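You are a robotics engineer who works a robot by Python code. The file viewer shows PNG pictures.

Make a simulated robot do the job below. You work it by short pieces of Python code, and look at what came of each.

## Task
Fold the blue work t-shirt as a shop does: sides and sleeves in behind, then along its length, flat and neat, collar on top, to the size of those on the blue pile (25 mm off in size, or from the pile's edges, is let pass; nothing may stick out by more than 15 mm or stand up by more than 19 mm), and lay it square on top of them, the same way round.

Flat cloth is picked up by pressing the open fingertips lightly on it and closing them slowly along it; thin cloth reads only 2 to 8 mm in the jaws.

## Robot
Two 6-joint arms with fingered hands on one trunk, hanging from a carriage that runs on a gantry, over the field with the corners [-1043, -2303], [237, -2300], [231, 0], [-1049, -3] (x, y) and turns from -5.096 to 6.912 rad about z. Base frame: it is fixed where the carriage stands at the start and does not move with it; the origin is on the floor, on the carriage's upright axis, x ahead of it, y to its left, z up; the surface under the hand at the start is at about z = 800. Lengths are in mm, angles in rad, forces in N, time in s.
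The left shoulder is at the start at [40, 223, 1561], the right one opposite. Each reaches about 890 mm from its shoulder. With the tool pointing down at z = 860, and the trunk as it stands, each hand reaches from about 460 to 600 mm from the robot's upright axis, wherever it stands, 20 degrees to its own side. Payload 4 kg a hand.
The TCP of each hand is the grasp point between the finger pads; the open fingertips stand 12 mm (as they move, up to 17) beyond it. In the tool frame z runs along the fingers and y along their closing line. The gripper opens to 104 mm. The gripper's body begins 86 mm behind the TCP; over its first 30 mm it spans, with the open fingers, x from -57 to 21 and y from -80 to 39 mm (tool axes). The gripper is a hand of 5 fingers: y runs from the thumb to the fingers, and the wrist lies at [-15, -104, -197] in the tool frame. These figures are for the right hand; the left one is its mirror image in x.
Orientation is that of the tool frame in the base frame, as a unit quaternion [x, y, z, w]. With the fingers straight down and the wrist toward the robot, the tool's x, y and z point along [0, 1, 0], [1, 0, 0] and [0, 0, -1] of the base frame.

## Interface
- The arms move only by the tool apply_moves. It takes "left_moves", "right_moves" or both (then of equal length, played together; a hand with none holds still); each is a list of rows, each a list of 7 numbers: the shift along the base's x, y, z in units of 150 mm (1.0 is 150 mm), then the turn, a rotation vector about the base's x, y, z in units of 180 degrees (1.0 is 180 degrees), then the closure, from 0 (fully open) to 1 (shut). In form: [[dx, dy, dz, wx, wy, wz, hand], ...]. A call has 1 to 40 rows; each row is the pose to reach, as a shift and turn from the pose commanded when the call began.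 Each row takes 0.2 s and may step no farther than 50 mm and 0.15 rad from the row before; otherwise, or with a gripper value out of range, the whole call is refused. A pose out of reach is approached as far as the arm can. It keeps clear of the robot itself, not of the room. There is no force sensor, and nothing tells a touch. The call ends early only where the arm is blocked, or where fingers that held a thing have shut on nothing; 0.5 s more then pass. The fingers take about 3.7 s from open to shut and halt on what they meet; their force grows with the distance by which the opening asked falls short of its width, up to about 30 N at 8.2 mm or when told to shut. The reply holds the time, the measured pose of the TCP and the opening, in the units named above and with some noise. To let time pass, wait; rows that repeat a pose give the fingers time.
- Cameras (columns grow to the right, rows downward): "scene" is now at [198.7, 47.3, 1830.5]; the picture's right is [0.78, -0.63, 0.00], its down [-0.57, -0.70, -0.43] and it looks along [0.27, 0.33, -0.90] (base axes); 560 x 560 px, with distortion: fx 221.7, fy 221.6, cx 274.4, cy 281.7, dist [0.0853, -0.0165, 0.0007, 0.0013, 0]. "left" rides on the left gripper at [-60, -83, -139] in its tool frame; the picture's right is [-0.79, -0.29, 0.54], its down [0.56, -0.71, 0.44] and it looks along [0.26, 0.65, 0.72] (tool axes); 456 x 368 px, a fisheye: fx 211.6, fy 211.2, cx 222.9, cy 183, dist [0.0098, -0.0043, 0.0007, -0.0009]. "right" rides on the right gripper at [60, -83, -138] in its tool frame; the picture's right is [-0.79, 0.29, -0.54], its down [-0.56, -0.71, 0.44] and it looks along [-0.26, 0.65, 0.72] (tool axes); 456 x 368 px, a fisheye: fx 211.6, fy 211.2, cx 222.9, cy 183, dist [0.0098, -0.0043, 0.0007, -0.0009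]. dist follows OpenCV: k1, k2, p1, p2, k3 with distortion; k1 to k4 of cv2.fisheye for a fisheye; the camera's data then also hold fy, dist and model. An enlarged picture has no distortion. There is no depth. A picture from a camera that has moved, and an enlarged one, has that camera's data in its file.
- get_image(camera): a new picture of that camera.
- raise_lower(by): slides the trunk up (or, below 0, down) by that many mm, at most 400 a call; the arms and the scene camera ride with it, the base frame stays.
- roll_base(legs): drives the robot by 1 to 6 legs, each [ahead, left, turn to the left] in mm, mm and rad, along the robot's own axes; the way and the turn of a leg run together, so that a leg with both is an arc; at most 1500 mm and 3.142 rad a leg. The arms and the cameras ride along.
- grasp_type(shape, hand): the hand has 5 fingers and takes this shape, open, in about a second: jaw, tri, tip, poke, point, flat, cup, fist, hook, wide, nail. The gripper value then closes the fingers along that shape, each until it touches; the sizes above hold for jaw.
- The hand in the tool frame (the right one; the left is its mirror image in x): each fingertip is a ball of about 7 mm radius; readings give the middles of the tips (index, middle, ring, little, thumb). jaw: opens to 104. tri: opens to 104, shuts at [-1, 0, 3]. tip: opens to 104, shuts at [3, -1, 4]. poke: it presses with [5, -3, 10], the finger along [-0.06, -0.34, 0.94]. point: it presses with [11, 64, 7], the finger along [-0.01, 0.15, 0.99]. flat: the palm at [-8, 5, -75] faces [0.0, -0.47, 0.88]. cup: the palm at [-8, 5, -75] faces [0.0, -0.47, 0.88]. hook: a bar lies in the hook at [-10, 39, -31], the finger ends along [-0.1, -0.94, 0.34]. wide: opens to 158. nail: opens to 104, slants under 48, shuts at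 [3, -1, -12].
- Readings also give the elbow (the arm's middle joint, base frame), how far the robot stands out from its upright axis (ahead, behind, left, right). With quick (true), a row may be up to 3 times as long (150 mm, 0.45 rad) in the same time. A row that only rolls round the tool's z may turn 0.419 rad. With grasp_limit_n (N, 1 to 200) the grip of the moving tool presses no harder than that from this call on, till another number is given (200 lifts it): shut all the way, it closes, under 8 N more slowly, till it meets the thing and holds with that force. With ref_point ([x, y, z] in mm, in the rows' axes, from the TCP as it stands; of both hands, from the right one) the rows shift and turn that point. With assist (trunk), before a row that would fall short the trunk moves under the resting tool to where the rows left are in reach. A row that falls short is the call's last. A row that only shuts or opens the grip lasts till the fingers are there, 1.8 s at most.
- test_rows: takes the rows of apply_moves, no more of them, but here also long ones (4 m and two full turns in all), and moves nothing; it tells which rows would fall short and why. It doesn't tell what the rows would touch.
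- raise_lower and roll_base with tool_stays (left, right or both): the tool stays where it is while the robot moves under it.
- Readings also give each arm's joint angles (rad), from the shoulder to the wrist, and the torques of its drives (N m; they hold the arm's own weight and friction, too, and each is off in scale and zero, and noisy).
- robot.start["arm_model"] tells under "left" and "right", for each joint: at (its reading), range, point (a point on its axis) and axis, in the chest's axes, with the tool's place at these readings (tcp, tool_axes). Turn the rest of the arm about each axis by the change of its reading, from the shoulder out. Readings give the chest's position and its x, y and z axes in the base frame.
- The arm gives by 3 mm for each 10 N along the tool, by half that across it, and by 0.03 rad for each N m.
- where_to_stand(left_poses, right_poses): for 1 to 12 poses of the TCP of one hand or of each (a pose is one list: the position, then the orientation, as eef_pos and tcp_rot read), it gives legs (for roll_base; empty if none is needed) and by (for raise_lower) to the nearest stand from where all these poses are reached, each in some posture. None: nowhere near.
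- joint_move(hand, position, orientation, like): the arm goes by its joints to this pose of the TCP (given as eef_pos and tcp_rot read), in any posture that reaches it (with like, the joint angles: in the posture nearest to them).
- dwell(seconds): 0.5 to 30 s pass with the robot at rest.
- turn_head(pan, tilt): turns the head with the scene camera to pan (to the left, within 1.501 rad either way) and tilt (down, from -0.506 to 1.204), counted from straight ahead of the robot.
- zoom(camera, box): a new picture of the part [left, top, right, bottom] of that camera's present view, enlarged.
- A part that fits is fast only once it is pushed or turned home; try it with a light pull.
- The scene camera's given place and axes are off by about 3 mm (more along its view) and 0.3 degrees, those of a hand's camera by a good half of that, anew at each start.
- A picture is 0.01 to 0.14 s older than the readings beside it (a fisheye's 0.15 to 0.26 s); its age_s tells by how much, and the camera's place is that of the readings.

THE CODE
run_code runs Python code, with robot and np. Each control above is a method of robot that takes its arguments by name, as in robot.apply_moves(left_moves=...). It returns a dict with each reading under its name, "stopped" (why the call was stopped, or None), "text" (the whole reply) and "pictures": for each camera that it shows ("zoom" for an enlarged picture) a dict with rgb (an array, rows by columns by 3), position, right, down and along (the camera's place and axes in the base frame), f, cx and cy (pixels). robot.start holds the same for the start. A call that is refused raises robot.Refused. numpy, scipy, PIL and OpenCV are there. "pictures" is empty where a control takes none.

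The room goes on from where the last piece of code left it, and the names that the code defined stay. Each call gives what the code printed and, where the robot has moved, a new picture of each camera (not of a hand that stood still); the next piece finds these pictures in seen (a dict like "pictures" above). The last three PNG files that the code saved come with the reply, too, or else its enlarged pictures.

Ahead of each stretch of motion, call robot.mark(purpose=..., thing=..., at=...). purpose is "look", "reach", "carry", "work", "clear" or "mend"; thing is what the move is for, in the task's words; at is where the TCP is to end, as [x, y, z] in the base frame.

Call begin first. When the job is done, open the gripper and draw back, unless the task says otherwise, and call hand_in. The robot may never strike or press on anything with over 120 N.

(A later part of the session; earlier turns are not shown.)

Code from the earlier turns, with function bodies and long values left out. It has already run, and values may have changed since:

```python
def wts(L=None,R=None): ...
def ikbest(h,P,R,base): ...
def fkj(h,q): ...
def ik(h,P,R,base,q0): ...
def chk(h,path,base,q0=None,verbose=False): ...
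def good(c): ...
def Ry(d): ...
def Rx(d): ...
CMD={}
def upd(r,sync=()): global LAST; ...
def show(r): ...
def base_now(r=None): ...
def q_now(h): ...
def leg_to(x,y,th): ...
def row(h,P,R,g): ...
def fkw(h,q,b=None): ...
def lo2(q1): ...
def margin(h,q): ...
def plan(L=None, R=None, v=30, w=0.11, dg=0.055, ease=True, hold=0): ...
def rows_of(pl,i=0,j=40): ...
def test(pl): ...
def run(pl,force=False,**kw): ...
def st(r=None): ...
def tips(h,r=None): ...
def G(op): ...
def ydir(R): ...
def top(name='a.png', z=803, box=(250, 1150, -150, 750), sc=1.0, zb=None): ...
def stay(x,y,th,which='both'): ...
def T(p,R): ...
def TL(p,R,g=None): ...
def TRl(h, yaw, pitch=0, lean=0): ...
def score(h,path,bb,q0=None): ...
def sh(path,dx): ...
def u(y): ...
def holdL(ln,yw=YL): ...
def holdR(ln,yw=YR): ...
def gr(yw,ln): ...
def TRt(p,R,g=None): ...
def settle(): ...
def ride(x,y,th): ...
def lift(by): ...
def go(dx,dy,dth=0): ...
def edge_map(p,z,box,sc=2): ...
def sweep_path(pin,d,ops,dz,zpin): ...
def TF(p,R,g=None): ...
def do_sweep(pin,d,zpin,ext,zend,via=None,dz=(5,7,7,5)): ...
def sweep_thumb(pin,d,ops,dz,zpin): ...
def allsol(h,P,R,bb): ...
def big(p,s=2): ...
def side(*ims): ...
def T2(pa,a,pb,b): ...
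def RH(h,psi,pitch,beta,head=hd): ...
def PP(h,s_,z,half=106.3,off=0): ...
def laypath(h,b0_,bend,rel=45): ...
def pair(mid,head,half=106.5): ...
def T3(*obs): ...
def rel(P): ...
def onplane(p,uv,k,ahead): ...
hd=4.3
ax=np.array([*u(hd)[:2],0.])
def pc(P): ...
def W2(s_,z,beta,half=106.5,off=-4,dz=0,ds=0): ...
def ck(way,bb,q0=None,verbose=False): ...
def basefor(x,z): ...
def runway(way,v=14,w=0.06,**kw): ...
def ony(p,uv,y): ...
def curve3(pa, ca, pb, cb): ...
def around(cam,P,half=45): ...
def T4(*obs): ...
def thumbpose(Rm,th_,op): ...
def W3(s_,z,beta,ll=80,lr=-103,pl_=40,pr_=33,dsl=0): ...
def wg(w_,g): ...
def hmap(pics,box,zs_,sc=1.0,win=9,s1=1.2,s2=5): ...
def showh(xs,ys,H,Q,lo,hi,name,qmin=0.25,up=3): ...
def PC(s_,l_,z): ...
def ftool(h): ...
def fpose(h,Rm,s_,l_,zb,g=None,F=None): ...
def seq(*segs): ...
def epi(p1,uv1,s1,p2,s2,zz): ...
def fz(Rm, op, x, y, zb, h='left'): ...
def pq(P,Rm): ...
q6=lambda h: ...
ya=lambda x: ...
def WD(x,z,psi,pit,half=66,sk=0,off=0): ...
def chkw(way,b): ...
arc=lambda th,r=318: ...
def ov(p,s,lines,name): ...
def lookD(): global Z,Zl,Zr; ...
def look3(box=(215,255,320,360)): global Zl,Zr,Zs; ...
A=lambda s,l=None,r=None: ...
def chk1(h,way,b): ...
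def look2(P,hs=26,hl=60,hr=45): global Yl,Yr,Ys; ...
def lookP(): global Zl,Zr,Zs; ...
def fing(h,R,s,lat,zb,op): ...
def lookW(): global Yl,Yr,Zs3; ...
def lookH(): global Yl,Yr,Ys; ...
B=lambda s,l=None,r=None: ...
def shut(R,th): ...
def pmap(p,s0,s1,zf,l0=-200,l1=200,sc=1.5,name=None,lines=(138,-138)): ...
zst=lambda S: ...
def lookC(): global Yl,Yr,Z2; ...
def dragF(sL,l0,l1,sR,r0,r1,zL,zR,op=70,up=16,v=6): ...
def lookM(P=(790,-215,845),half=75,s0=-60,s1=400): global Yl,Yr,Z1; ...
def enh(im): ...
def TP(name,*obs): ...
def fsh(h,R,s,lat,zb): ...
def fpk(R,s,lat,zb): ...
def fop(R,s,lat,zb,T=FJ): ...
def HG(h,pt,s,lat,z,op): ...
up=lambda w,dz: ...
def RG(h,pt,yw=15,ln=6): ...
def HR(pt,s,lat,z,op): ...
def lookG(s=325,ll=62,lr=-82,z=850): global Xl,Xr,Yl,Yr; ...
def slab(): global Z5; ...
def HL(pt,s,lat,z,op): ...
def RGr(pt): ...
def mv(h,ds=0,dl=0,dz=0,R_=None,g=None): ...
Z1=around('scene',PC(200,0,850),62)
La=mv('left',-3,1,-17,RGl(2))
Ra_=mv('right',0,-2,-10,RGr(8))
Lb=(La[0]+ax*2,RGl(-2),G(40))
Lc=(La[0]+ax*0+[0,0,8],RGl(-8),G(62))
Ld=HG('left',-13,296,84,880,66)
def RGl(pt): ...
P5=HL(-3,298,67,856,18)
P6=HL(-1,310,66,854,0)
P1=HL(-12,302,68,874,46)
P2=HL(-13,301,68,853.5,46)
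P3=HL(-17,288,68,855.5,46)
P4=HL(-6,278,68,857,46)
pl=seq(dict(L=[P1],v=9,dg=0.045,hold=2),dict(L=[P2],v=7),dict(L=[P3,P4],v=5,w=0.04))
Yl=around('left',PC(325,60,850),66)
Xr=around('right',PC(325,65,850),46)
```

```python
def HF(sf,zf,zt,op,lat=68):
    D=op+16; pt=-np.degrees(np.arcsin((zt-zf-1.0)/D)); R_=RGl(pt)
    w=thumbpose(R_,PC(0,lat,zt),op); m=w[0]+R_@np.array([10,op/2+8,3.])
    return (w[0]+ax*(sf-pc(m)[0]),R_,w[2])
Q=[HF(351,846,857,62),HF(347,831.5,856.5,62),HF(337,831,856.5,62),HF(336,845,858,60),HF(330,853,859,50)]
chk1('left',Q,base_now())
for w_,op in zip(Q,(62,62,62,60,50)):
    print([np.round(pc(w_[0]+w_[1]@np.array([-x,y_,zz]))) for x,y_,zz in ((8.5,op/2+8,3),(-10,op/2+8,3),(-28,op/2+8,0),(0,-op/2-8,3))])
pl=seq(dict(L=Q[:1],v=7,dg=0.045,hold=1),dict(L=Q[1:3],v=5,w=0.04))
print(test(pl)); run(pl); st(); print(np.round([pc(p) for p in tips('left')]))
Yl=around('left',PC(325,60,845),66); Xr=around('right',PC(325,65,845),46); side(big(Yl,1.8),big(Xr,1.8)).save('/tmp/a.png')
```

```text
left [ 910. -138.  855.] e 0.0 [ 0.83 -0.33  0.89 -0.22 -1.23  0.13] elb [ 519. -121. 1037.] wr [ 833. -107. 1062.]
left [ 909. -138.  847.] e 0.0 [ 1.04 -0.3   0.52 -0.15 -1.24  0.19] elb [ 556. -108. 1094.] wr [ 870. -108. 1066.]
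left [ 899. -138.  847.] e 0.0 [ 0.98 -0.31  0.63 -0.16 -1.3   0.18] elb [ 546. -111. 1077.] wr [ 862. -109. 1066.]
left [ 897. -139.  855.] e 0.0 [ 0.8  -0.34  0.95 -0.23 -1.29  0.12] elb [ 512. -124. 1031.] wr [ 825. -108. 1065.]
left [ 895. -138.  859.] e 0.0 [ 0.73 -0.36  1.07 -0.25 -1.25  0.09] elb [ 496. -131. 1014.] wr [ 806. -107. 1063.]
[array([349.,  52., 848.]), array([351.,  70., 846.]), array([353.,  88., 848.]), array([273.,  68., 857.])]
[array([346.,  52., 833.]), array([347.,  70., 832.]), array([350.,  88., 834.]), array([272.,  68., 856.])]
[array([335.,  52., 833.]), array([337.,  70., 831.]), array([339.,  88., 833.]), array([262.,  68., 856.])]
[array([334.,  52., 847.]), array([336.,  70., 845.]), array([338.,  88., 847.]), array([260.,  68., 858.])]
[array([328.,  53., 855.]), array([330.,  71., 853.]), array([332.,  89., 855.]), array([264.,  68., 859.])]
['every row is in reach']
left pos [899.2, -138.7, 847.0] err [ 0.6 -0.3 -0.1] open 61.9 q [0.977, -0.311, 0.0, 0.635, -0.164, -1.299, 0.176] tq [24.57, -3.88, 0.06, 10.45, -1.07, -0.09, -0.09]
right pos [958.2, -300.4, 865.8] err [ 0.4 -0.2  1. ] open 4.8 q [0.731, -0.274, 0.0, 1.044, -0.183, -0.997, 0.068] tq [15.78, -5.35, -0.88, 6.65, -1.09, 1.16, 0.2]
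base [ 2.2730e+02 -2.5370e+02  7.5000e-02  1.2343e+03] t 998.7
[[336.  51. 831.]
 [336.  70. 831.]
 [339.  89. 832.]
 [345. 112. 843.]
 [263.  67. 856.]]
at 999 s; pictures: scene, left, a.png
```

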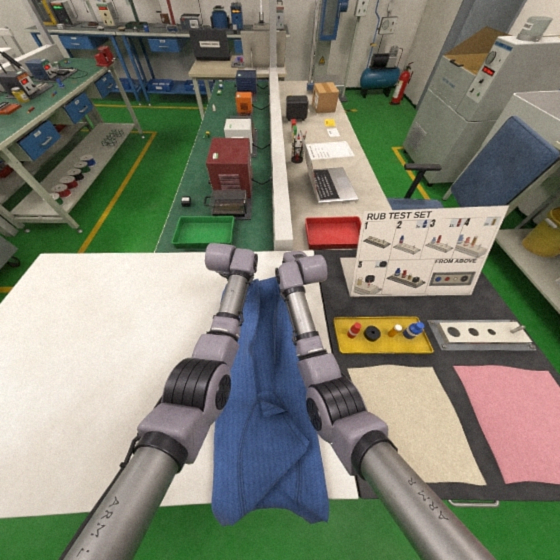

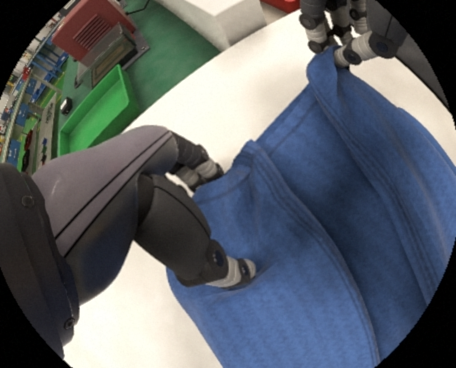

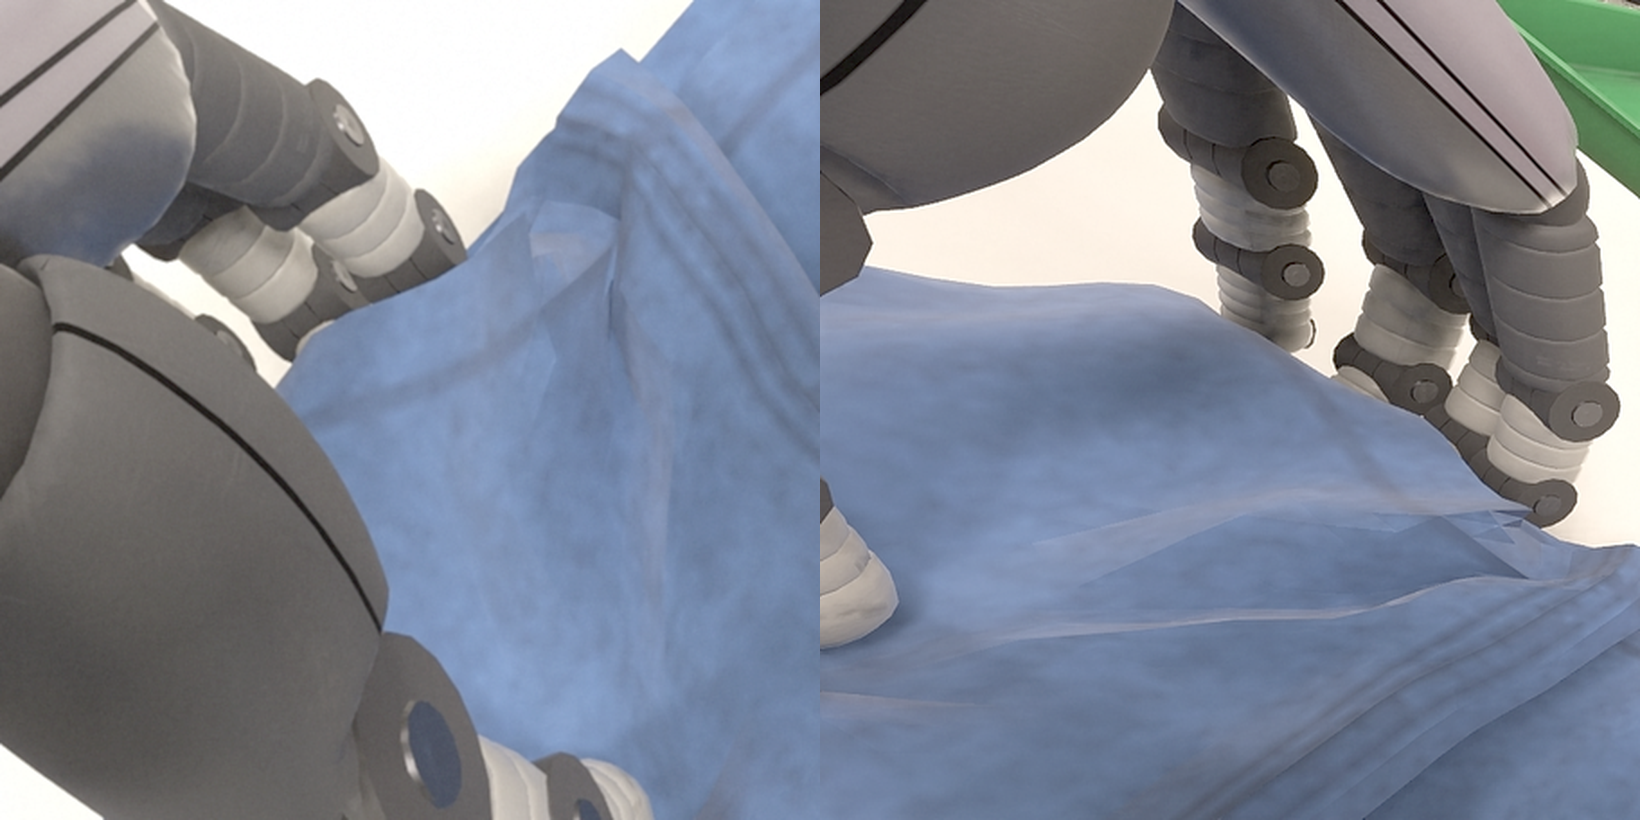

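```python
Q3=HF(337,844,860,62); Q4=HF(333,856,863,52)
run(plan(L=[Q3,Q4],v=5,w=0.04,dg=0.04,hold=1)); st(); print(np.round([pc(p) for p in tips('left')]))
Yl=around('left',PC(325,60,855),66); Xr=around('right',PC(325,55,855),46); side(big(Yl,1.8),big(Xr,1.8)).save('/tmp/a.png')
Z1=around('scene',PC(320,20,850),26); big(Z1,1.6).save('/tmp/b.png')
```

```text
STOPPED stopped in row 9 (left hand): the held thing left the tool; the commanded pose is now the measured one
clock: 1001.4
left_eef_pos: [896.1, -138.9, 861.7]
left_tcp_rot: [0.714, 0.697, -0.061, -0.014]
left_opening: 47.4
left_shape: jaw
left_fingertips: [[-8.3, 30.2, 3.4], [10.3, 32.4, 3.9], [28.9, 32.4, -0.8], [50.1, 32.8, -12.9], [0.2, -32.2, 3.1]]
left_joint angles: [0.759, -0.354, 0.0, 1.035, -0.25, -1.274, 0.106]
left_joint torques: [24.56, -4.53, 0.07, 10.75, -1.14, 0.58, -0.02]
left_elbow: [503.0, -129.0, 1021.0]
right_eef_pos: [957.9, -300.4, 865.7]
right_tcp_rot: [0.643, 0.761, 0.078, 0.018]
right_opening: 4.8
right_shape: jaw
right_fingertips: [[6.8, 10.4, 3.8], [-10.4, 10.5, 4.2], [-25.8, 4.8, 0.8], [-43.8, 5.9, -11.7], [0.1, -0.4, -1.6]]
right_joint angles: [0.731, -0.274, 0.0, 1.044, -0.183, -0.997, 0.068]
right_joint torques: [15.95, -5.13, -0.15, 6.83, -1.13, 1.19, 0.17]
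right_elbow: [520.0, -362.0, 1008.0]
left joints allow a turn about the tool's z of: [1.047, 0.0]
trunk travel left (down, up): [-407.0, 393.0]
robot x, y, heading: [228.1, -256.1, 0.077]
stands out: [770.0, 90.0, 290.0, 290.0]
chest position: [227.1, -253.7, 1234.3]
chest axes: [[0.9972, 0.0751, 0.0], [-0.0751, 0.9972, 0.0], [0.0, 0.0, 1.0]]
head pan, tilt: [-0.099, 0.951]
stopped in row 9 (left hand): the held thing left the tool; the commanded pose is now the measured one
Traceback (most recent call last):
  File "code412", line 2, in <module>
    run(plan(L=[Q3,Q4],v=5,w=0.04,dg=0.04,hold=1)); st(); print(np.round([pc(p) for p in tips('left')]))
    ~~~^^^^^^^^^^^^^^^^^^^^^^^^^^^^^^^^^^^^^^^^^^^
  File "code19", line 44, in run
    print('STOPPED',r['stopped']);print(r['text']);upd(r,tuple(pl));raise RuntimeError('stopped')
                                                                    ^^^^^^^^^^^^^^^^^^^^^^^^^^^^^
RuntimeError: stopped
at 1001 s; pictures: scene, left
```

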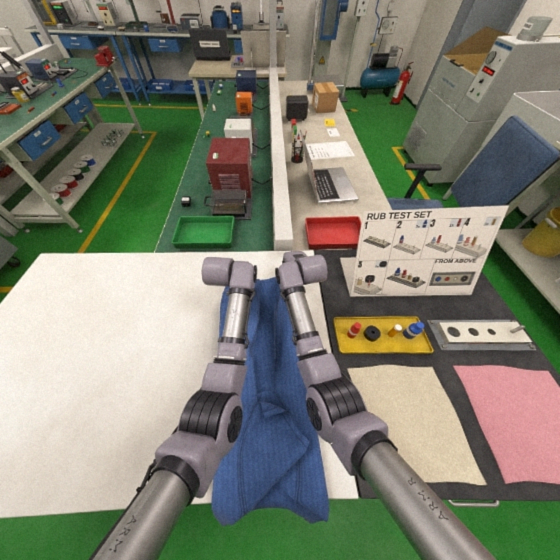

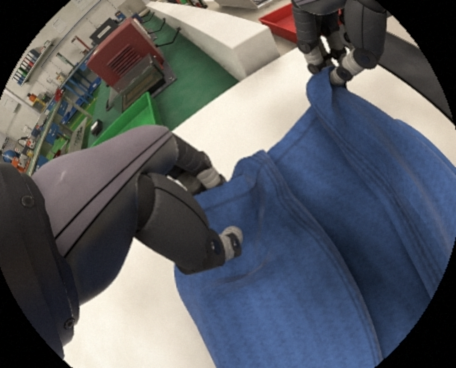

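```python
print(np.round([pc(p) for p in tips('left')]), CMD['left']['g'])
Yl=around('left',PC(325,60,858),60); Xr=around('right',PC(325,55,858),40); side(big(Yl,1.8),big(Xr,1.8)).save('/tmp/b.png')
slab()
```

```text
[[326.  52. 856.]
 [330.  71. 854.]
 [333.  89. 857.]
 [336. 111. 868.]
 [266.  67. 862.]] 0.49999999999999994
at 1002 s; pictures: b.png, a.png
```

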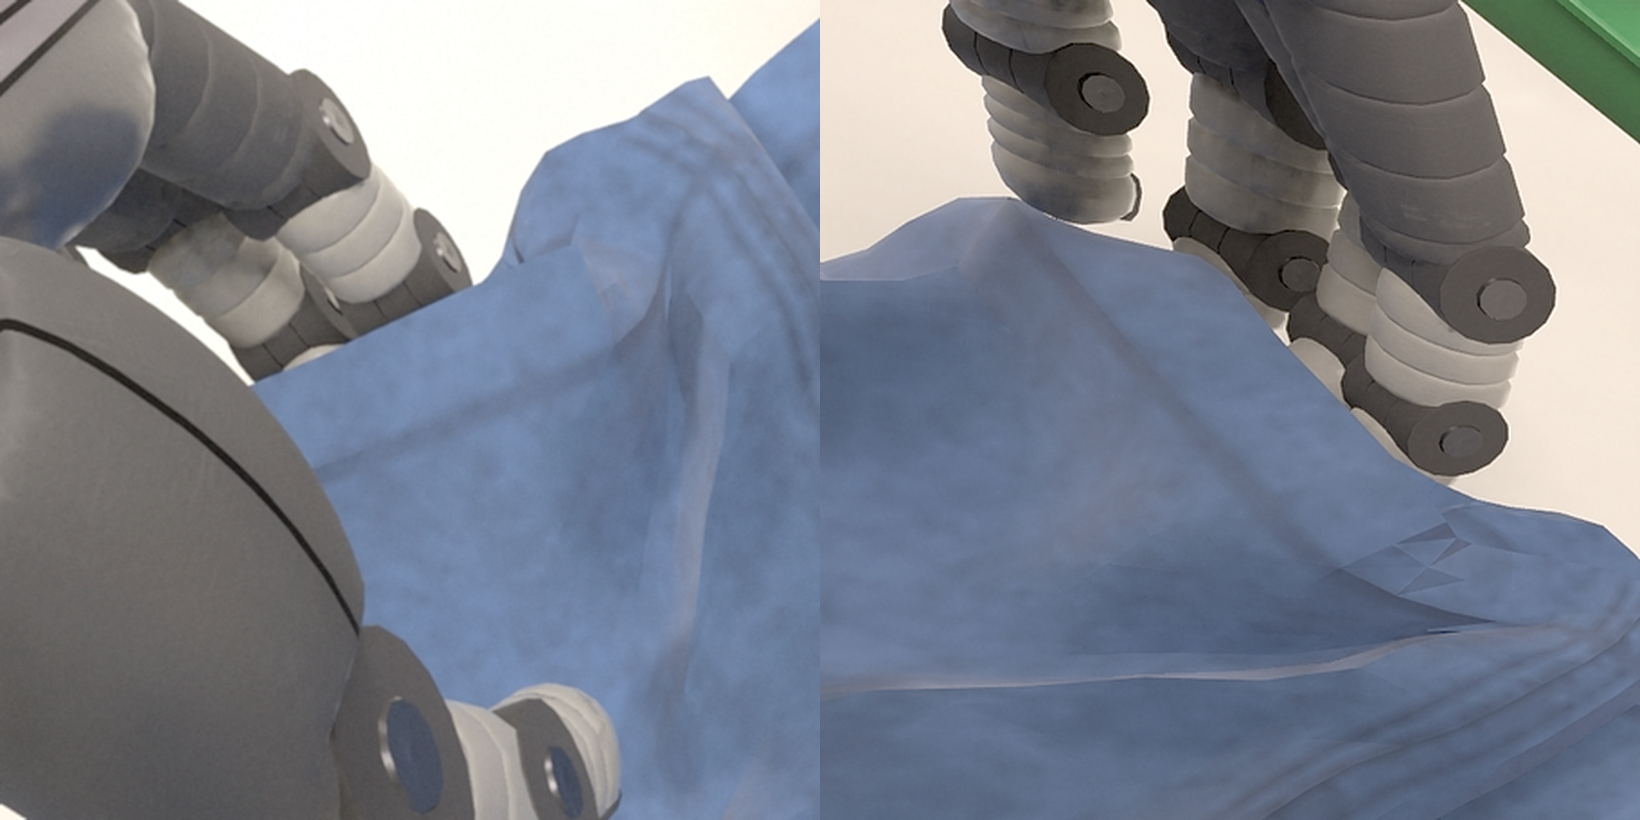

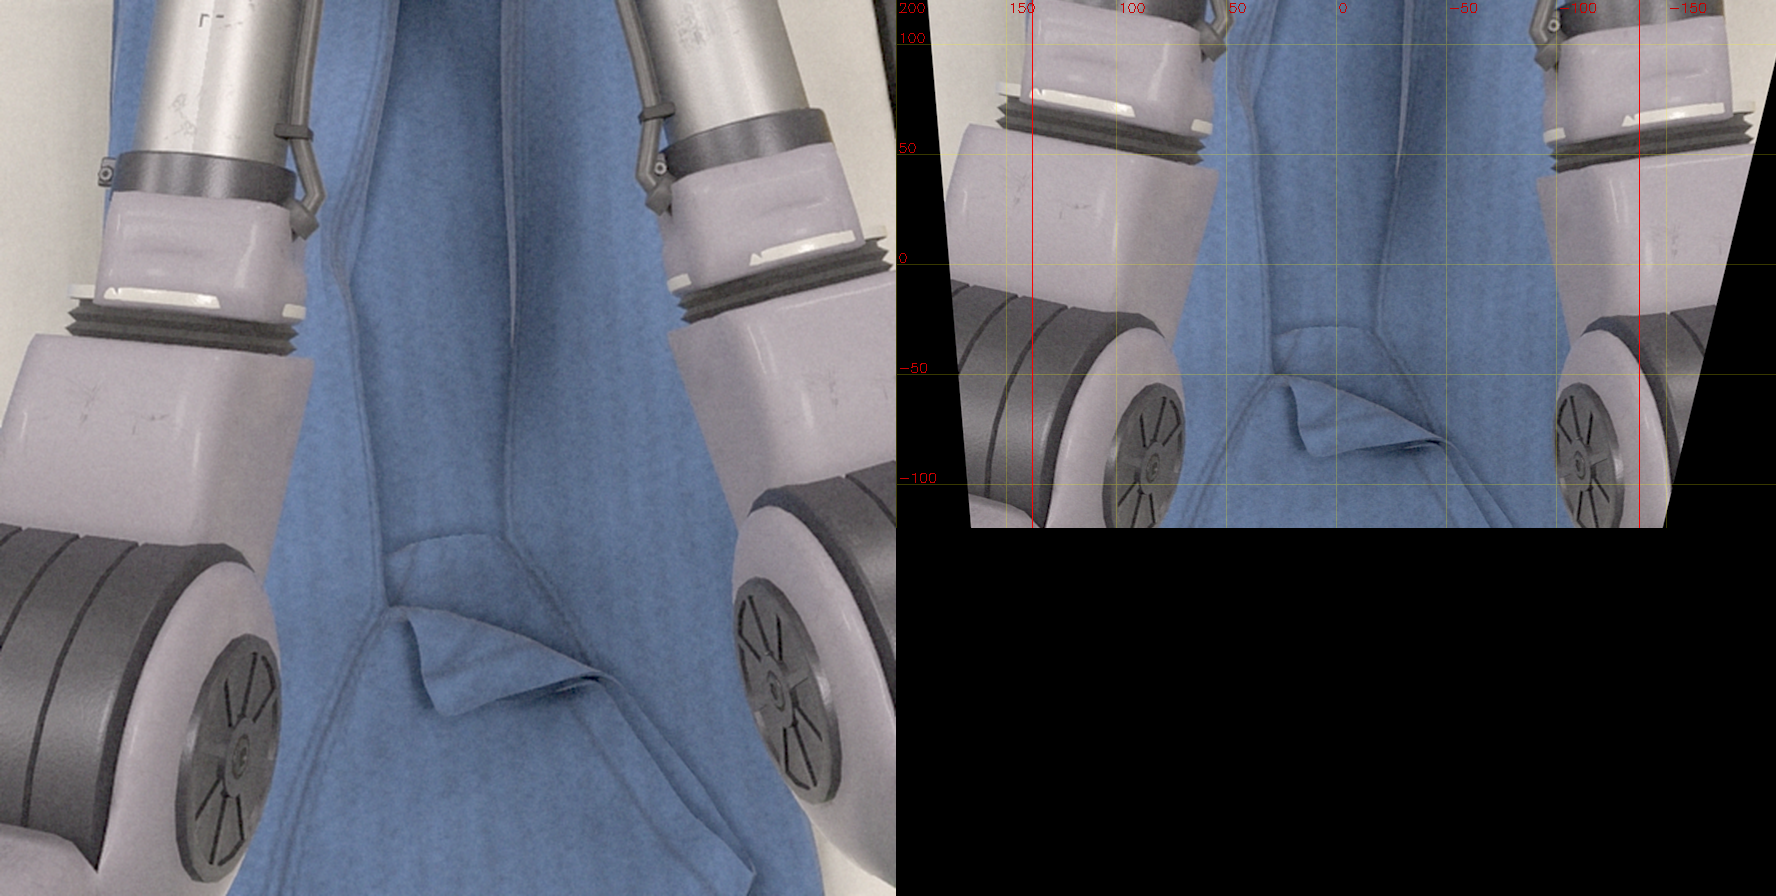

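```python
C1=HF(328,854.5,860,26); C2=HL(-2,306,67,855,0)
run(plan(L=[C1,C2],v=5,w=0.04,dg=0.045,ease=False,hold=3)); st(); print(np.round([pc(p) for p in tips('left')]))
run(plan(L=[mv('left',8,0,10),mv('left',20,0,20,RGl(6))],R=[mv('right',0,0,5),mv('right',0,0,12)],v=6,w=0.05)); st()
Yl=around('left',PC(335,60,868),66); Xr=around('right',PC(335,55,868),50); side(big(Yl,1.8),big(Xr,1.8)).save('/tmp/a.png')
Yl=around('left',PC(320,0,850),110); Yr=around('right',PC(320,0,850),110); side(big(Yl,1.8),big(Yr,1.8)).save('/tmp/b.png')
```

```text
left pos [913.4, -134.9, 858.5] err [1.2 0.4 0.8] open 1.8 q [0.763, -0.34, 0.0, 1.0, -0.244, -1.171, 0.106] tq [23.96, -4.09, 0.08, 10.77, -1.16, 0.72, -0.01]
right pos [957.8, -300.4, 865.7] err [-0.  -0.2  0.9] open 4.8 q [0.731, -0.274, 0.0, 1.044, -0.183, -0.997, 0.068] tq [16.05, -5.18, -0.14, 7.21, -1.02, 1.12, 0.24]
base [ 2.2710e+02 -2.5370e+02  7.5000e-02  1.2343e+03] t 1005.6
[[323.  59. 855.]
 [327.  75. 853.]
 [322.  92. 857.]
 [325. 111. 867.]
 [310.  67. 857.]]
left pos [932.6, -134.1, 877.8] err [ 0.4 -0.3  0.1] open 1.6 q [0.742, -0.346, 0.0, 1.052, -0.257, -1.066, 0.091] tq [24.28, -4.87, 0.1, 11.74, -1.29, 1.13, 0.05]
right pos [957.9, -300.8, 877.5] err [ 0.1 -0.6  0.7] open 4.8 q [0.74, -0.278, 0.0, 1.068, -0.183, -1.03, 0.065] tq [16.26, -4.59, 0.57, 6.75, -1.0, 1.06, 0.2]
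base [ 2.2700e+02 -2.5380e+02  7.5000e-02  1.2343e+03] t 1007.4
at 1007 s; pictures: scene, right, left, a.png, b.png
```

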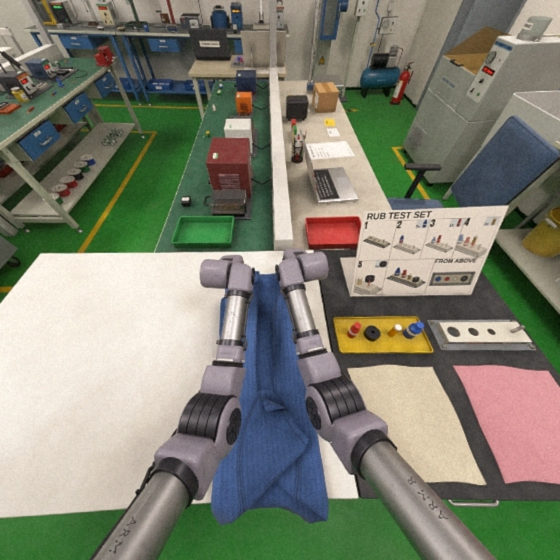

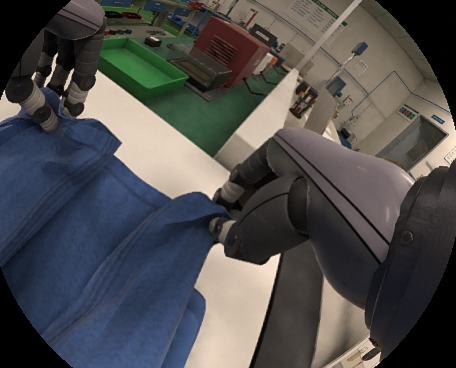

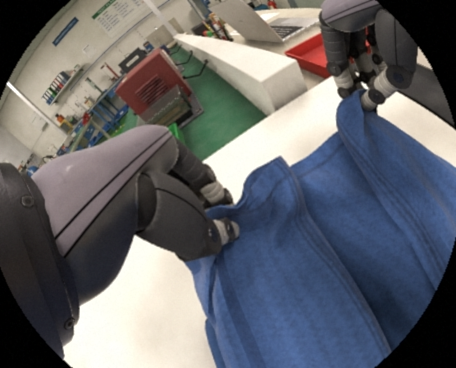

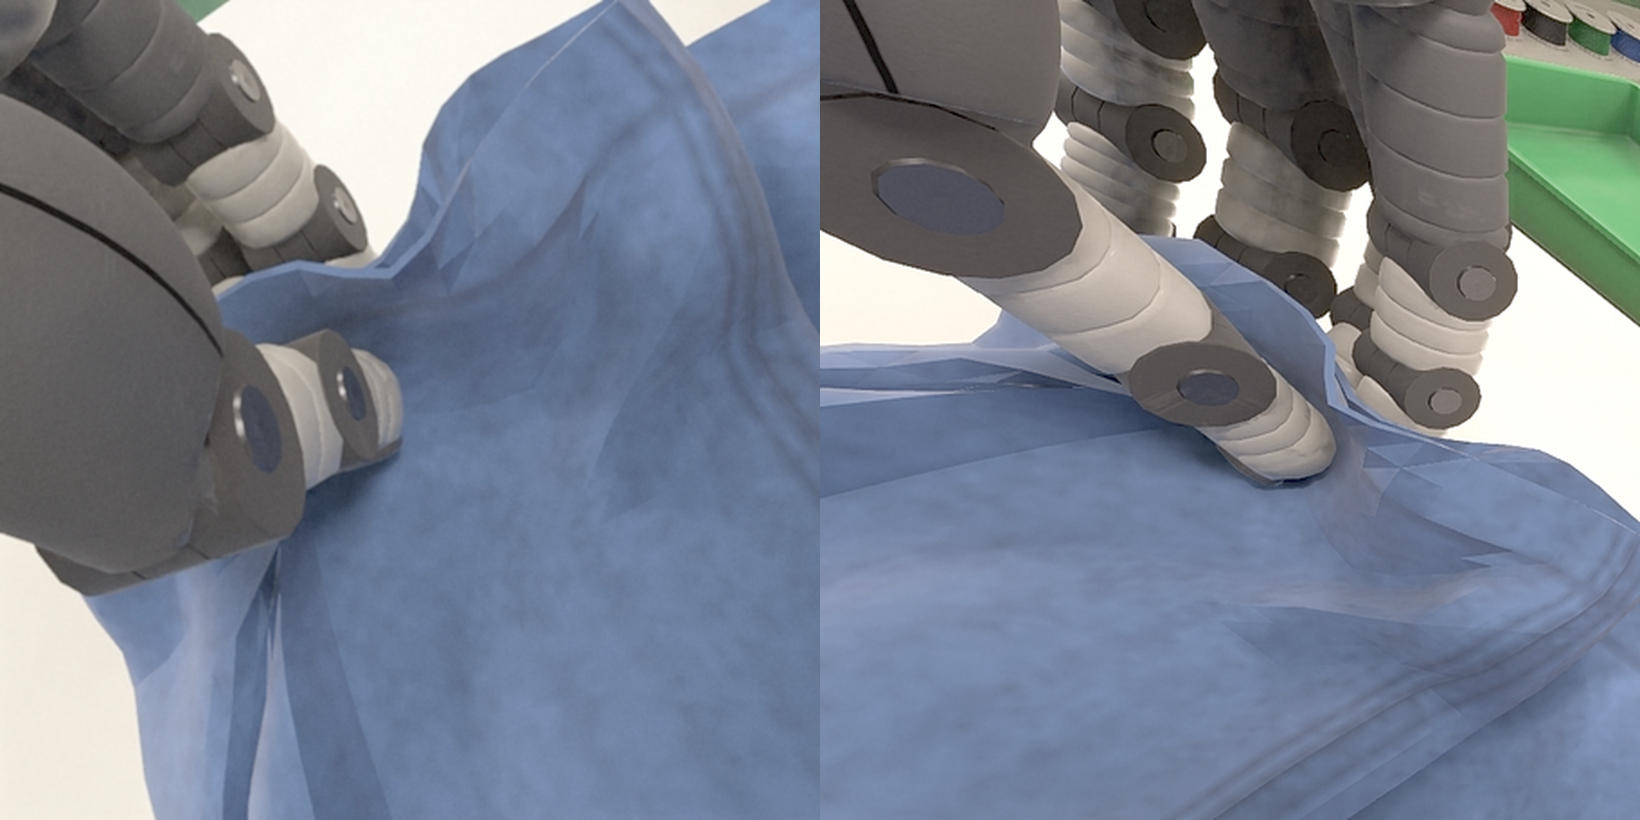

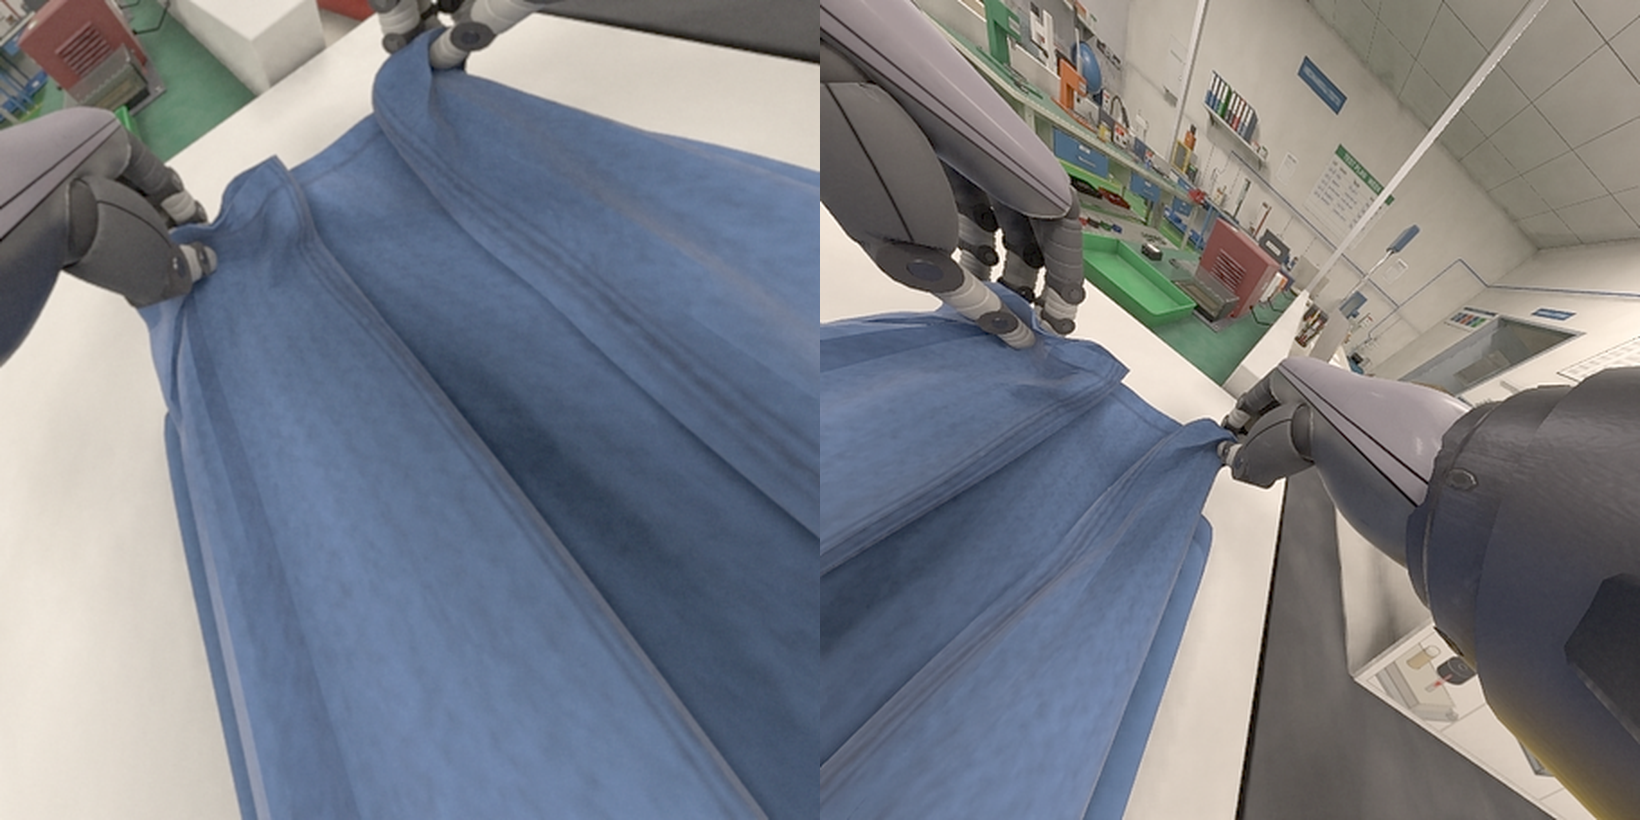

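```python
Xl=around('left',PC(345,-20,860),50); Xr=around('right',PC(345,-10,860),50); side(big(Xl,1.8),big(Xr,1.8)).save('/tmp/a.png')
for z,nm in ((845,'b'),(862,'c')):
    side(pmap(Xl,290,400,z,l0=-100,l1=80,sc=4.5),pmap(Xr,290,400,z,l0=-100,l1=80,sc=4.5)).save(f'/tmp/{nm}.png')
print(np.round(pc(Xl['position'])),np.round(pc(Xr['position'])))
```

```text
[ 232.   25. 1011.] [ 241.  -61. 1006.]
at 1007 s; pictures: a.png, b.png, c.png
```

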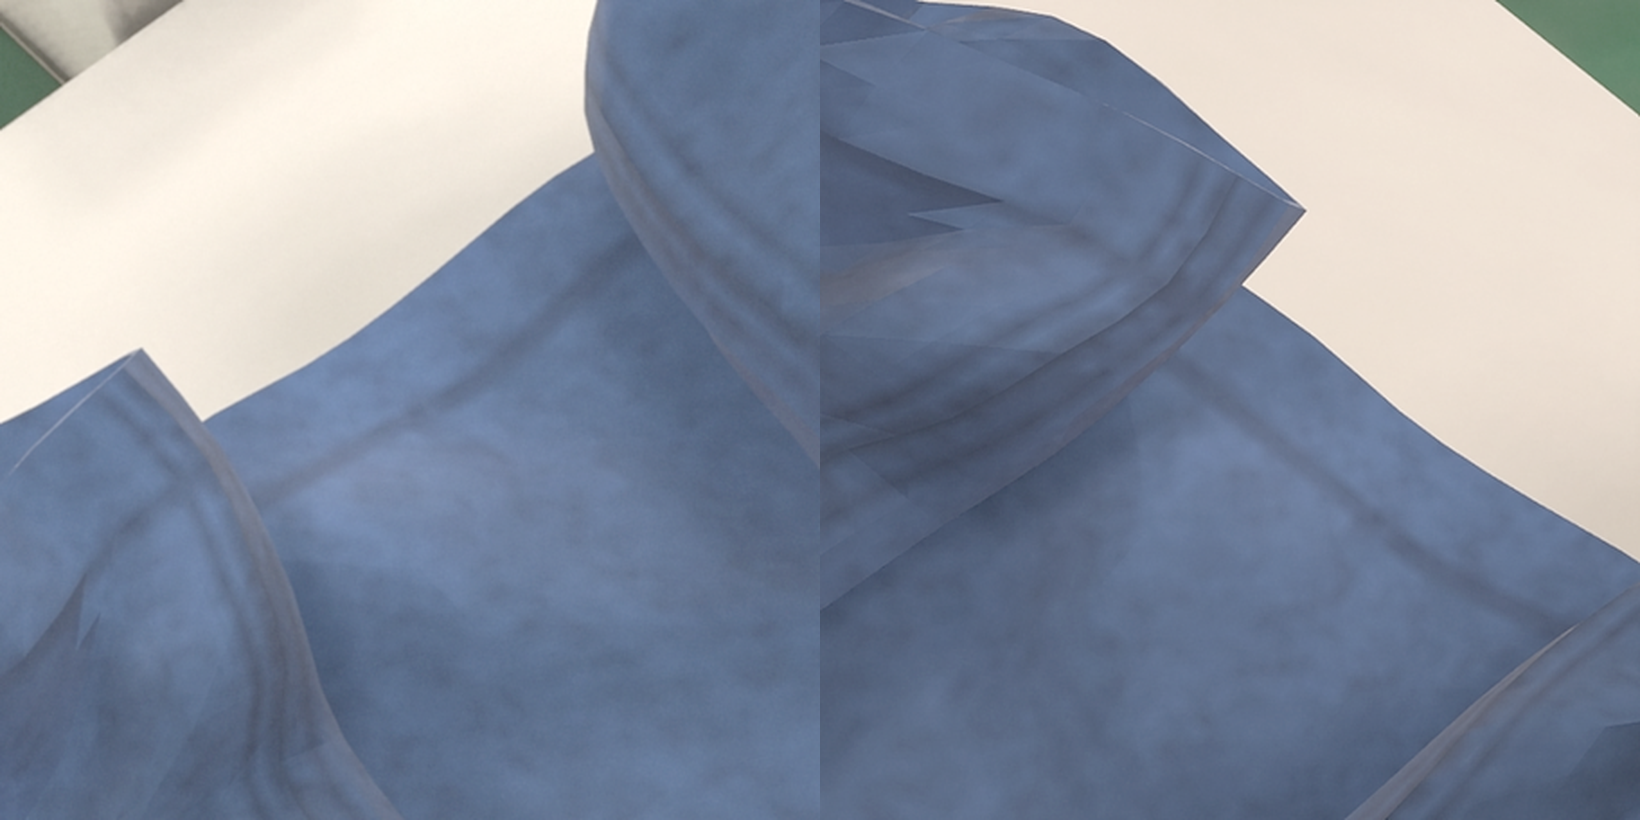

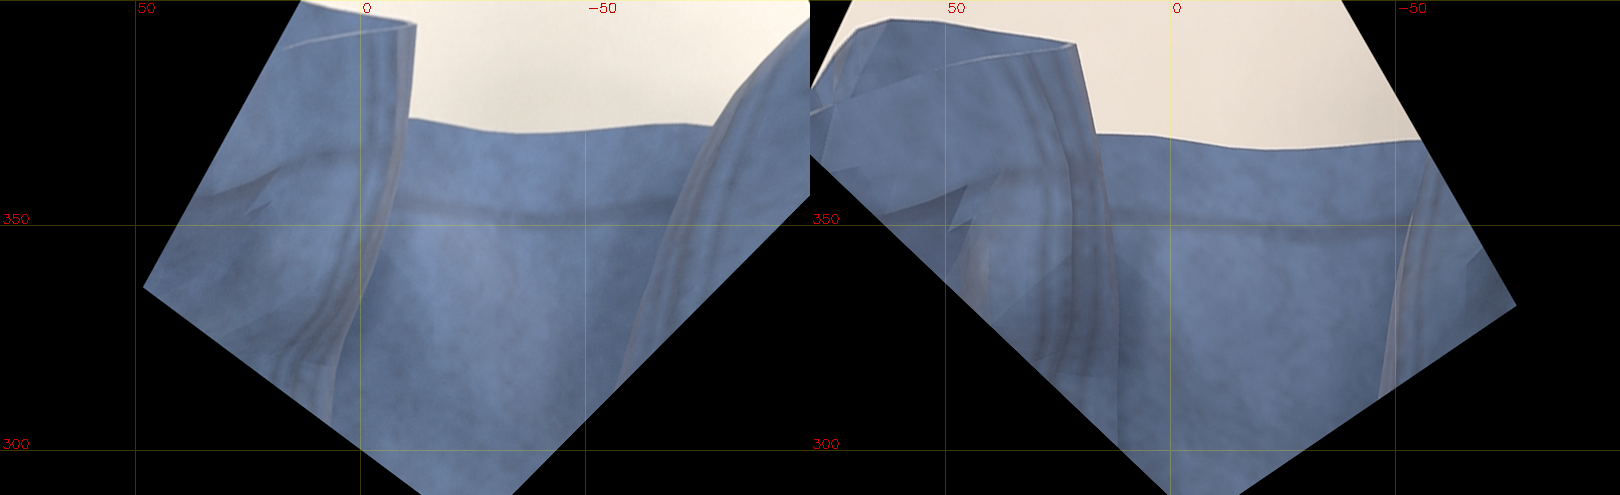

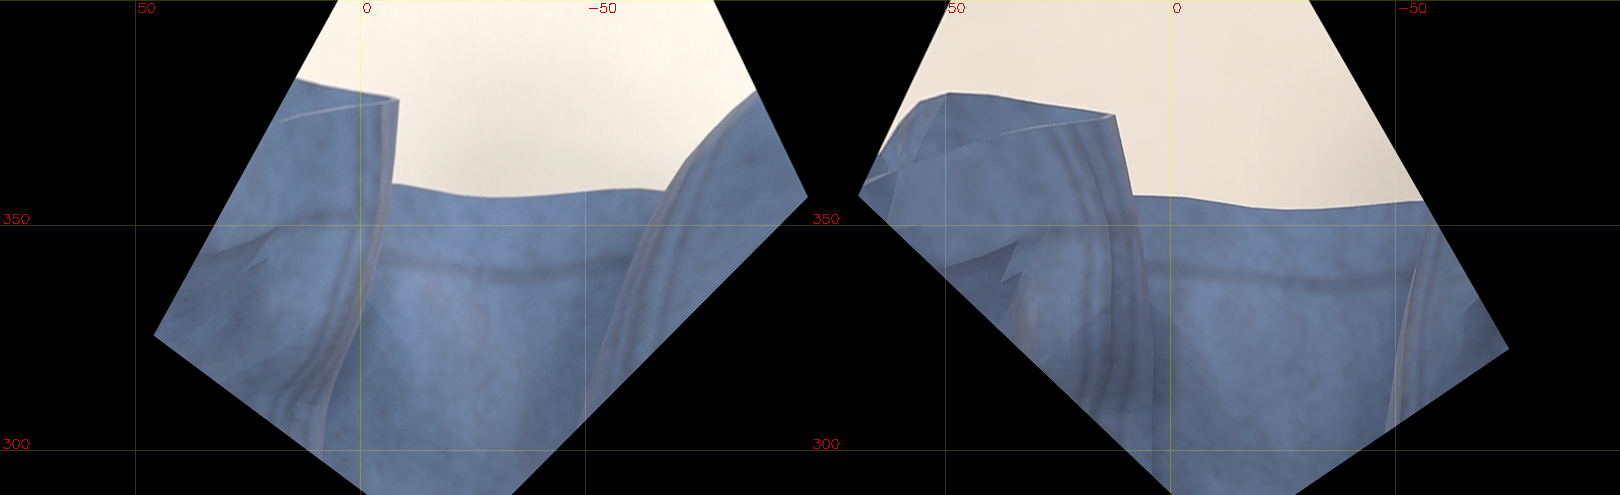

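```python
print([(np.round(j['range'],2)) for j in robot.start['arm_model']['left']['joints']] if 'joints' in robot.start['arm_model']['left'] else robot.start['arm_model']['left'])
print([np.round(pc(CMD[h]['P']),1) for h in CMD], base_now())
```

```text
{'at': [-0.30281, 0.80198, 0.0, 1.9696, 0.54542, -0.93846, 0.35325], 'range': [[-1.15192, 2.96706], [-0.40143, 2.56563], [0.0, 0.0], [0.03491, 2.51327], [-2.86234, 2.86234], [-2.00713, 2.00713], [-3.00197, 3.00197]], 'point': [[40.0, 152.3, 0.0], [40.0, 223.0, 0.0], [18.6, 297.2, -68.5], [-2.5, 470.3, -237.4], [97.8, 462.8, -261.1], [316.8, 462.8, -251.6], [349.9, 462.9, -295.6]], 'axis': [[0.0, -1.0, 0.0], [0.9545, 0.0, -0.2983], [0.0, 0.0, 0.0], [-0.2144, -0.6953, -0.686], [-0.9601, 0.2791, 0.0171], [-0.2764, -0.938, -0.2091], [-0.6015, -0.0008, 0.7988]], 'slides': [False, False, False, False, False, False, False], 'tcp': [421.2, 448.1, -448.9], 'tool_axes': [[0.0001, 1.0, 0.0011], [1.0, -0.0001, -0.0004], [-0.0004, 0.0011, -1.0]]}
[array([334.1,  66.4, 877.7]), array([ 347.2, -101.5,  876.8])] (227.0, -253.8, 0.07516897210604293, 1234.3)
at 1007 s; pictures: none, as the robot has not moved
```

```python
def DW(s,z,psi,pt,ln,ll=67,lr=-100,sk=0):
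    return ((PC(s-sk,ll,z),TRl('left',-psi+hd,pt,ln),None),(PC(s+sk,lr,z),TRl('right',psi+hd,pt,ln),None))
def bs(x,z=1234.3,lat=-16):
    s_=(x-604)/np.cos(np.radians(hd)); p=PC(s_,lat,0); return (p[0],p[1],np.radians(hd),z)
def ck(way,b):
    for k,h in enumerate(('left','right')):
        q=q6(h); out=[]
        for w_ in way:
            q,e,pts=ik(h,w_[k][0],w_[k][1],b,q); out.append(f"({pc(w_[k][0])[0]:.0f},{w_[k][0][2]:.0f}) e{e:.0f} q1 {q[0]:.2f} q2 {q[1]:.2f} q4 {q[2]:.2f} q6 {q[4]:.2f}")
        print(h,' | '.join(out))
S1=[DW(348,880,8,10,6),DW(330,915,10,13,8),DW(290,958,12,16,10),DW(250,1000,14,18,12),DW(205,1048,14,20,12)]
ck(S1,base_now())
S2=[DW(250,1000,14,18,12),DW(205,1048,14,20,12),DW(150,1102,14,20,12),DW(100,1138,14,20,12),DW(60,1142,14,20,12),DW(15,1132,14,20,12)]
for x in (100,60): print(x); ck(S2,bs(x))
S3=[DW(60,1142,14,20,12),DW(15,1132,14,20,12),DW(-32,1068,14,20,12),DW(-78,1018,14,22,12),DW(-125,965,14,24,12),DW(-170,918,16,28,12),DW(-205,880,18,38,12),DW(-246,828,20,60,10)]
for x in (-120,-160,-280): print(x); ck(S3,bs(x))
```

```text
left (348,880) e0 q1 0.74 q2 -0.32 q4 1.05 q6 -0.99 | (330,915) e0 q1 0.68 q2 -0.33 q4 1.27 q6 -1.10 | (290,958) e0 q1 0.59 q2 -0.37 q4 1.56 q6 -1.26 | (250,1000) e1 q1 0.55 q2 -0.40 q4 1.79 q6 -1.43 | (205,1048) e17 q1 0.55 q2 -0.40 q4 1.99 q6 -1.63
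right (348,880) e0 q1 0.73 q2 -0.26 q4 1.10 q6 -1.02 | (330,915) e0 q1 0.67 q2 -0.26 q4 1.31 q6 -1.13 | (290,958) e0 q1 0.59 q2 -0.29 q4 1.60 q6 -1.30 | (250,1000) e0 q1 0.55 q2 -0.31 q4 1.82 q6 -1.46 | (205,1048) e0 q1 0.53 q2 -0.39 q4 2.03 q6 -1.63
100
left (250,1000) e0 q1 0.88 q2 -0.22 q4 1.19 q6 -1.14 | (205,1048) e0 q1 0.80 q2 -0.27 q4 1.49 q6 -1.34 | (150,1102) e0 q1 0.79 q2 -0.33 q4 1.75 q6 -1.58 | (100,1138) e1 q1 0.79 q2 -0.40 q4 1.93 q6 -1.76 | (60,1142) e12 q1 0.76 q2 -0.40 q4 2.07 q6 -1.89 | (15,1132) e24 q1 0.69 q2 -0.40 q4 2.23 q6 -1.99
right (250,1000) e0 q1 0.88 q2 -0.22 q4 1.19 q6 -1.15 | (205,1048) e0 q1 0.80 q2 -0.26 q4 1.49 q6 -1.34 | (150,1102) e0 q1 0.79 q2 -0.33 q4 1.75 q6 -1.58 | (100,1138) e0 q1 0.79 q2 -0.40 q4 1.93 q6 -1.76 | (60,1142) e12 q1 0.76 q2 -0.40 q4 2.07 q6 -1.89 | (15,1132) e24 q1 0.69 q2 -0.40 q4 2.23 q6 -1.99
60
left (250,1000) e0 q1 1.03 q2 -0.19 q4 0.90 q6 -1.00 | (205,1048) e0 q1 0.91 q2 -0.23 q4 1.28 q6 -1.23 | (150,1102) e0 q1 0.86 q2 -0.28 q4 1.57 q6 -1.48 | (100,1138) e0 q1 0.85 q2 -0.34 q4 1.78 q6 -1.67 | (60,1142) e1 q1 0.80 q2 -0.40 q4 1.93 q6 -1.77 | (15,1132) e14 q1 0.73 q2 -0.40 q4 2.09 q6 -1.88
right (250,1000) e0 q1 1.03 q2 -0.19 q4 0.90 q6 -1.00 | (205,1048) e0 q1 0.91 q2 -0.23 q4 1.28 q6 -1.23 | (150,1102) e0 q1 0.86 q2 -0.28 q4 1.57 q6 -1.48 | (100,1138) e0 q1 0.85 q2 -0.34 q4 1.78 q6 -1.67 | (60,1142) e0 q1 0.80 q2 -0.40 q4 1.93 q6 -1.77 | (15,1132) e13 q1 0.73 q2 -0.40 q4 2.09 q6 -1.88
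-120
left (60,1142) e0 q1 1.18 q2 -0.20 q4 1.05 q6 -1.25 | (15,1132) e0 q1 1.03 q2 -0.24 q4 1.34 q6 -1.39 | (-32,1068) e0 q1 0.80 q2 -0.29 q4 1.58 q6 -1.42 | (-78,1018) e0 q1 0.58 q2 -0.34 q4 1.78 q6 -1.38 | (-125,965) e0 q1 0.36 q2 -0.39 q4 1.93 q6 -1.30 | (-170,918) e0 q1 0.14 q2 -0.40 q4 2.04 q6 -1.18 | (-205,880) e0 q1 -0.07 q2 -0.33 q4 2.09 q6 -0.93 | (-246,828) e0 q1 -0.28 q2 -0.05 q4 1.95 q6 -0.51
right (60,1142) e0 q1 1.18 q2 -0.20 q4 1.05 q6 -1.25 | (15,1132) e0 q1 1.03 q2 -0.24 q4 1.34 q6 -1.39 | (-32,1068) e0 q1 0.80 q2 -0.28 q4 1.58 q6 -1.42 | (-78,1018) e0 q1 0.58 q2 -0.33 q4 1.78 q6 -1.38 | (-125,965) e0 q1 0.36 q2 -0.39 q4 1.93 q6 -1.30 | (-170,918) e0 q1 0.14 q2 -0.39 q4 2.04 q6 -1.18 | (-205,880) e0 q1 -0.07 q2 -0.33 q4 2.09 q6 -0.93 | (-246,828) e0 q1 -0.28 q2 -0.05 q4 1.95 q6 -0.51
-160
left (60,1142) e0 q1 1.35 q2 -0.17 q4 0.67 q6 -1.05 | (15,1132) e0 q1 1.14 q2 -0.21 q4 1.09 q6 -1.26 | (-32,1068) e0 q1 0.89 q2 -0.24 q4 1.38 q6 -1.31 | (-78,1018) e0 q1 0.67 q2 -0.29 q4 1.60 q6 -1.30 | (-125,965) e0 q1 0.46 q2 -0.33 q4 1.77 q6 -1.23 | (-170,918) e0 q1 0.25 q2 -0.34 q4 1.90 q6 -1.13 | (-205,880) e0 q1 0.04 q2 -0.29 q4 1.97 q6 -0.89 | (-246,828) e0 q1 -0.16 q2 -0.05 q4 1.85 q6 -0.50
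right (60,1142) e0 q1 1.35 q2 -0.17 q4 0.67 q6 -1.05 | (15,1132) e0 q1 1.14 q2 -0.20 q4 1.09 q6 -1.26 | (-32,1068) e0 q1 0.89 q2 -0.24 q4 1.38 q6 -1.31 | (-78,1018) e0 q1 0.67 q2 -0.29 q4 1.61 q6 -1.30 | (-125,965) e0 q1 0.46 q2 -0.33 q4 1.77 q6 -1.23 | (-170,918) e0 q1 0.25 q2 -0.33 q4 1.90 q6 -1.13 | (-205,880) e0 q1 0.04 q2 -0.28 q4 1.97 q6 -0.89 | (-246,828) e0 q1 -0.16 q2 -0.05 q4 1.85 q6 -0.50
-280
left (60,1142) e83 q1 1.50 q2 -0.17 q4 0.25 q6 -0.56 | (15,1132) e46 q1 1.51 q2 -0.17 q4 0.25 q6 -0.66 | (-32,1068) e8 q1 1.44 q2 -0.16 q4 0.25 q6 -0.71 | (-78,1018) e0 q1 1.05 q2 -0.18 q4 0.89 q6 -0.94 | (-125,965) e0 q1 0.79 q2 -0.21 q4 1.19 q6 -0.97 | (-170,918) e0 q1 0.58 q2 -0.22 q4 1.40 q6 -0.92 | (-205,880) e0 q1 0.38 q2 -0.19 q4 1.52 q6 -0.75 | (-246,828) e0 q1 0.20 q2 -0.03 q4 1.44 q6 -0.49
right (60,1142) e83 q1 1.50 q2 -0.17 q4 0.25 q6 -0.56 | (15,1132) e46 q1 1.51 q2 -0.16 q4 0.25 q6 -0.66 | (-32,1068) e8 q1 1.44 q2 -0.16 q4 0.25 q6 -0.71 | (-78,1018) e0 q1 1.05 q2 -0.18 q4 0.89 q6 -0.94 | (-125,965) e0 q1 0.79 q2 -0.21 q4 1.19 q6 -0.97 | (-170,918) e0 q1 0.58 q2 -0.21 q4 1.40 q6 -0.92 | (-205,880) e0 q1 0.38 q2 -0.19 q4 1.52 q6 -0.75 | (-246,828) e0 q1 0.20 q2 -0.02 q4 1.45 q6 -0.49
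at 1007 s; pictures: none, as the robot has not moved
```

```python
S1=[DW(347,884,9,10,6,sk=1),DW(331,915,15,13,9),DW(292,958,21,16,12)]
ck(S1,base_now())
pl=plan(L=[w_[0] for w_ in S1],R=[w_[1] for w_ in S1],v=11,w=0.05); print(test(pl))
robot.mark(purpose='work',thing='hem of the blue t-shirt (lengthwise fold)',at=[float(v) for v in DW(-246,828,20,60,10)[0][0]])
run(pl); st()
def lookD(s,z,half=70):
    global Z1,Yl,Yr
    Z1=around('scene',PC(s,0,z),half); big(Z1,1.7).save('/tmp/a.png')
    Yl=around('left',PC(s,0,z),130); Yr=around('right',PC(s,0,z),130); side(big(Yl,1.8),big(Yr,1.8)).save('/tmp/b.png')
lookD(250,890)
```

```text
left (346,884) e0 q1 0.74 q2 -0.32 q4 1.08 q6 -1.01 | (331,915) e0 q1 0.70 q2 -0.29 q4 1.27 q6 -1.13 | (292,958) e0 q1 0.63 q2 -0.28 q4 1.54 q6 -1.33
right (348,884) e0 q1 0.73 q2 -0.26 q4 1.11 q6 -1.04 | (331,915) e0 q1 0.69 q2 -0.22 q4 1.30 q6 -1.16 | (292,958) e0 q1 0.63 q2 -0.19 q4 1.57 q6 -1.36
['every row is in reach']
left pos [891.2, -136.2, 957.8] err [ 1.   0.1 -0.2] open 1.6 q [0.632, -0.276, 0.0, 1.534, 0.188, -1.326, -0.222] tq [22.51, -4.24, 0.08, 10.45, -0.28, 0.96, 0.04]
right pos [902.4, -303.5, 958.4] err [-0.3 -0.7  0.4] open 4.6 q [0.627, -0.192, 0.0, 1.567, 0.274, -1.358, -0.209] tq [14.15, -2.9, -0.13, 6.33, -0.15, 1.02, 0.17]
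base [ 2.2710e+02 -2.5380e+02  7.5000e-02  1.2343e+03] t 1010.3
at 1011 s; pictures: scene, right, left, a.png, b.png
```

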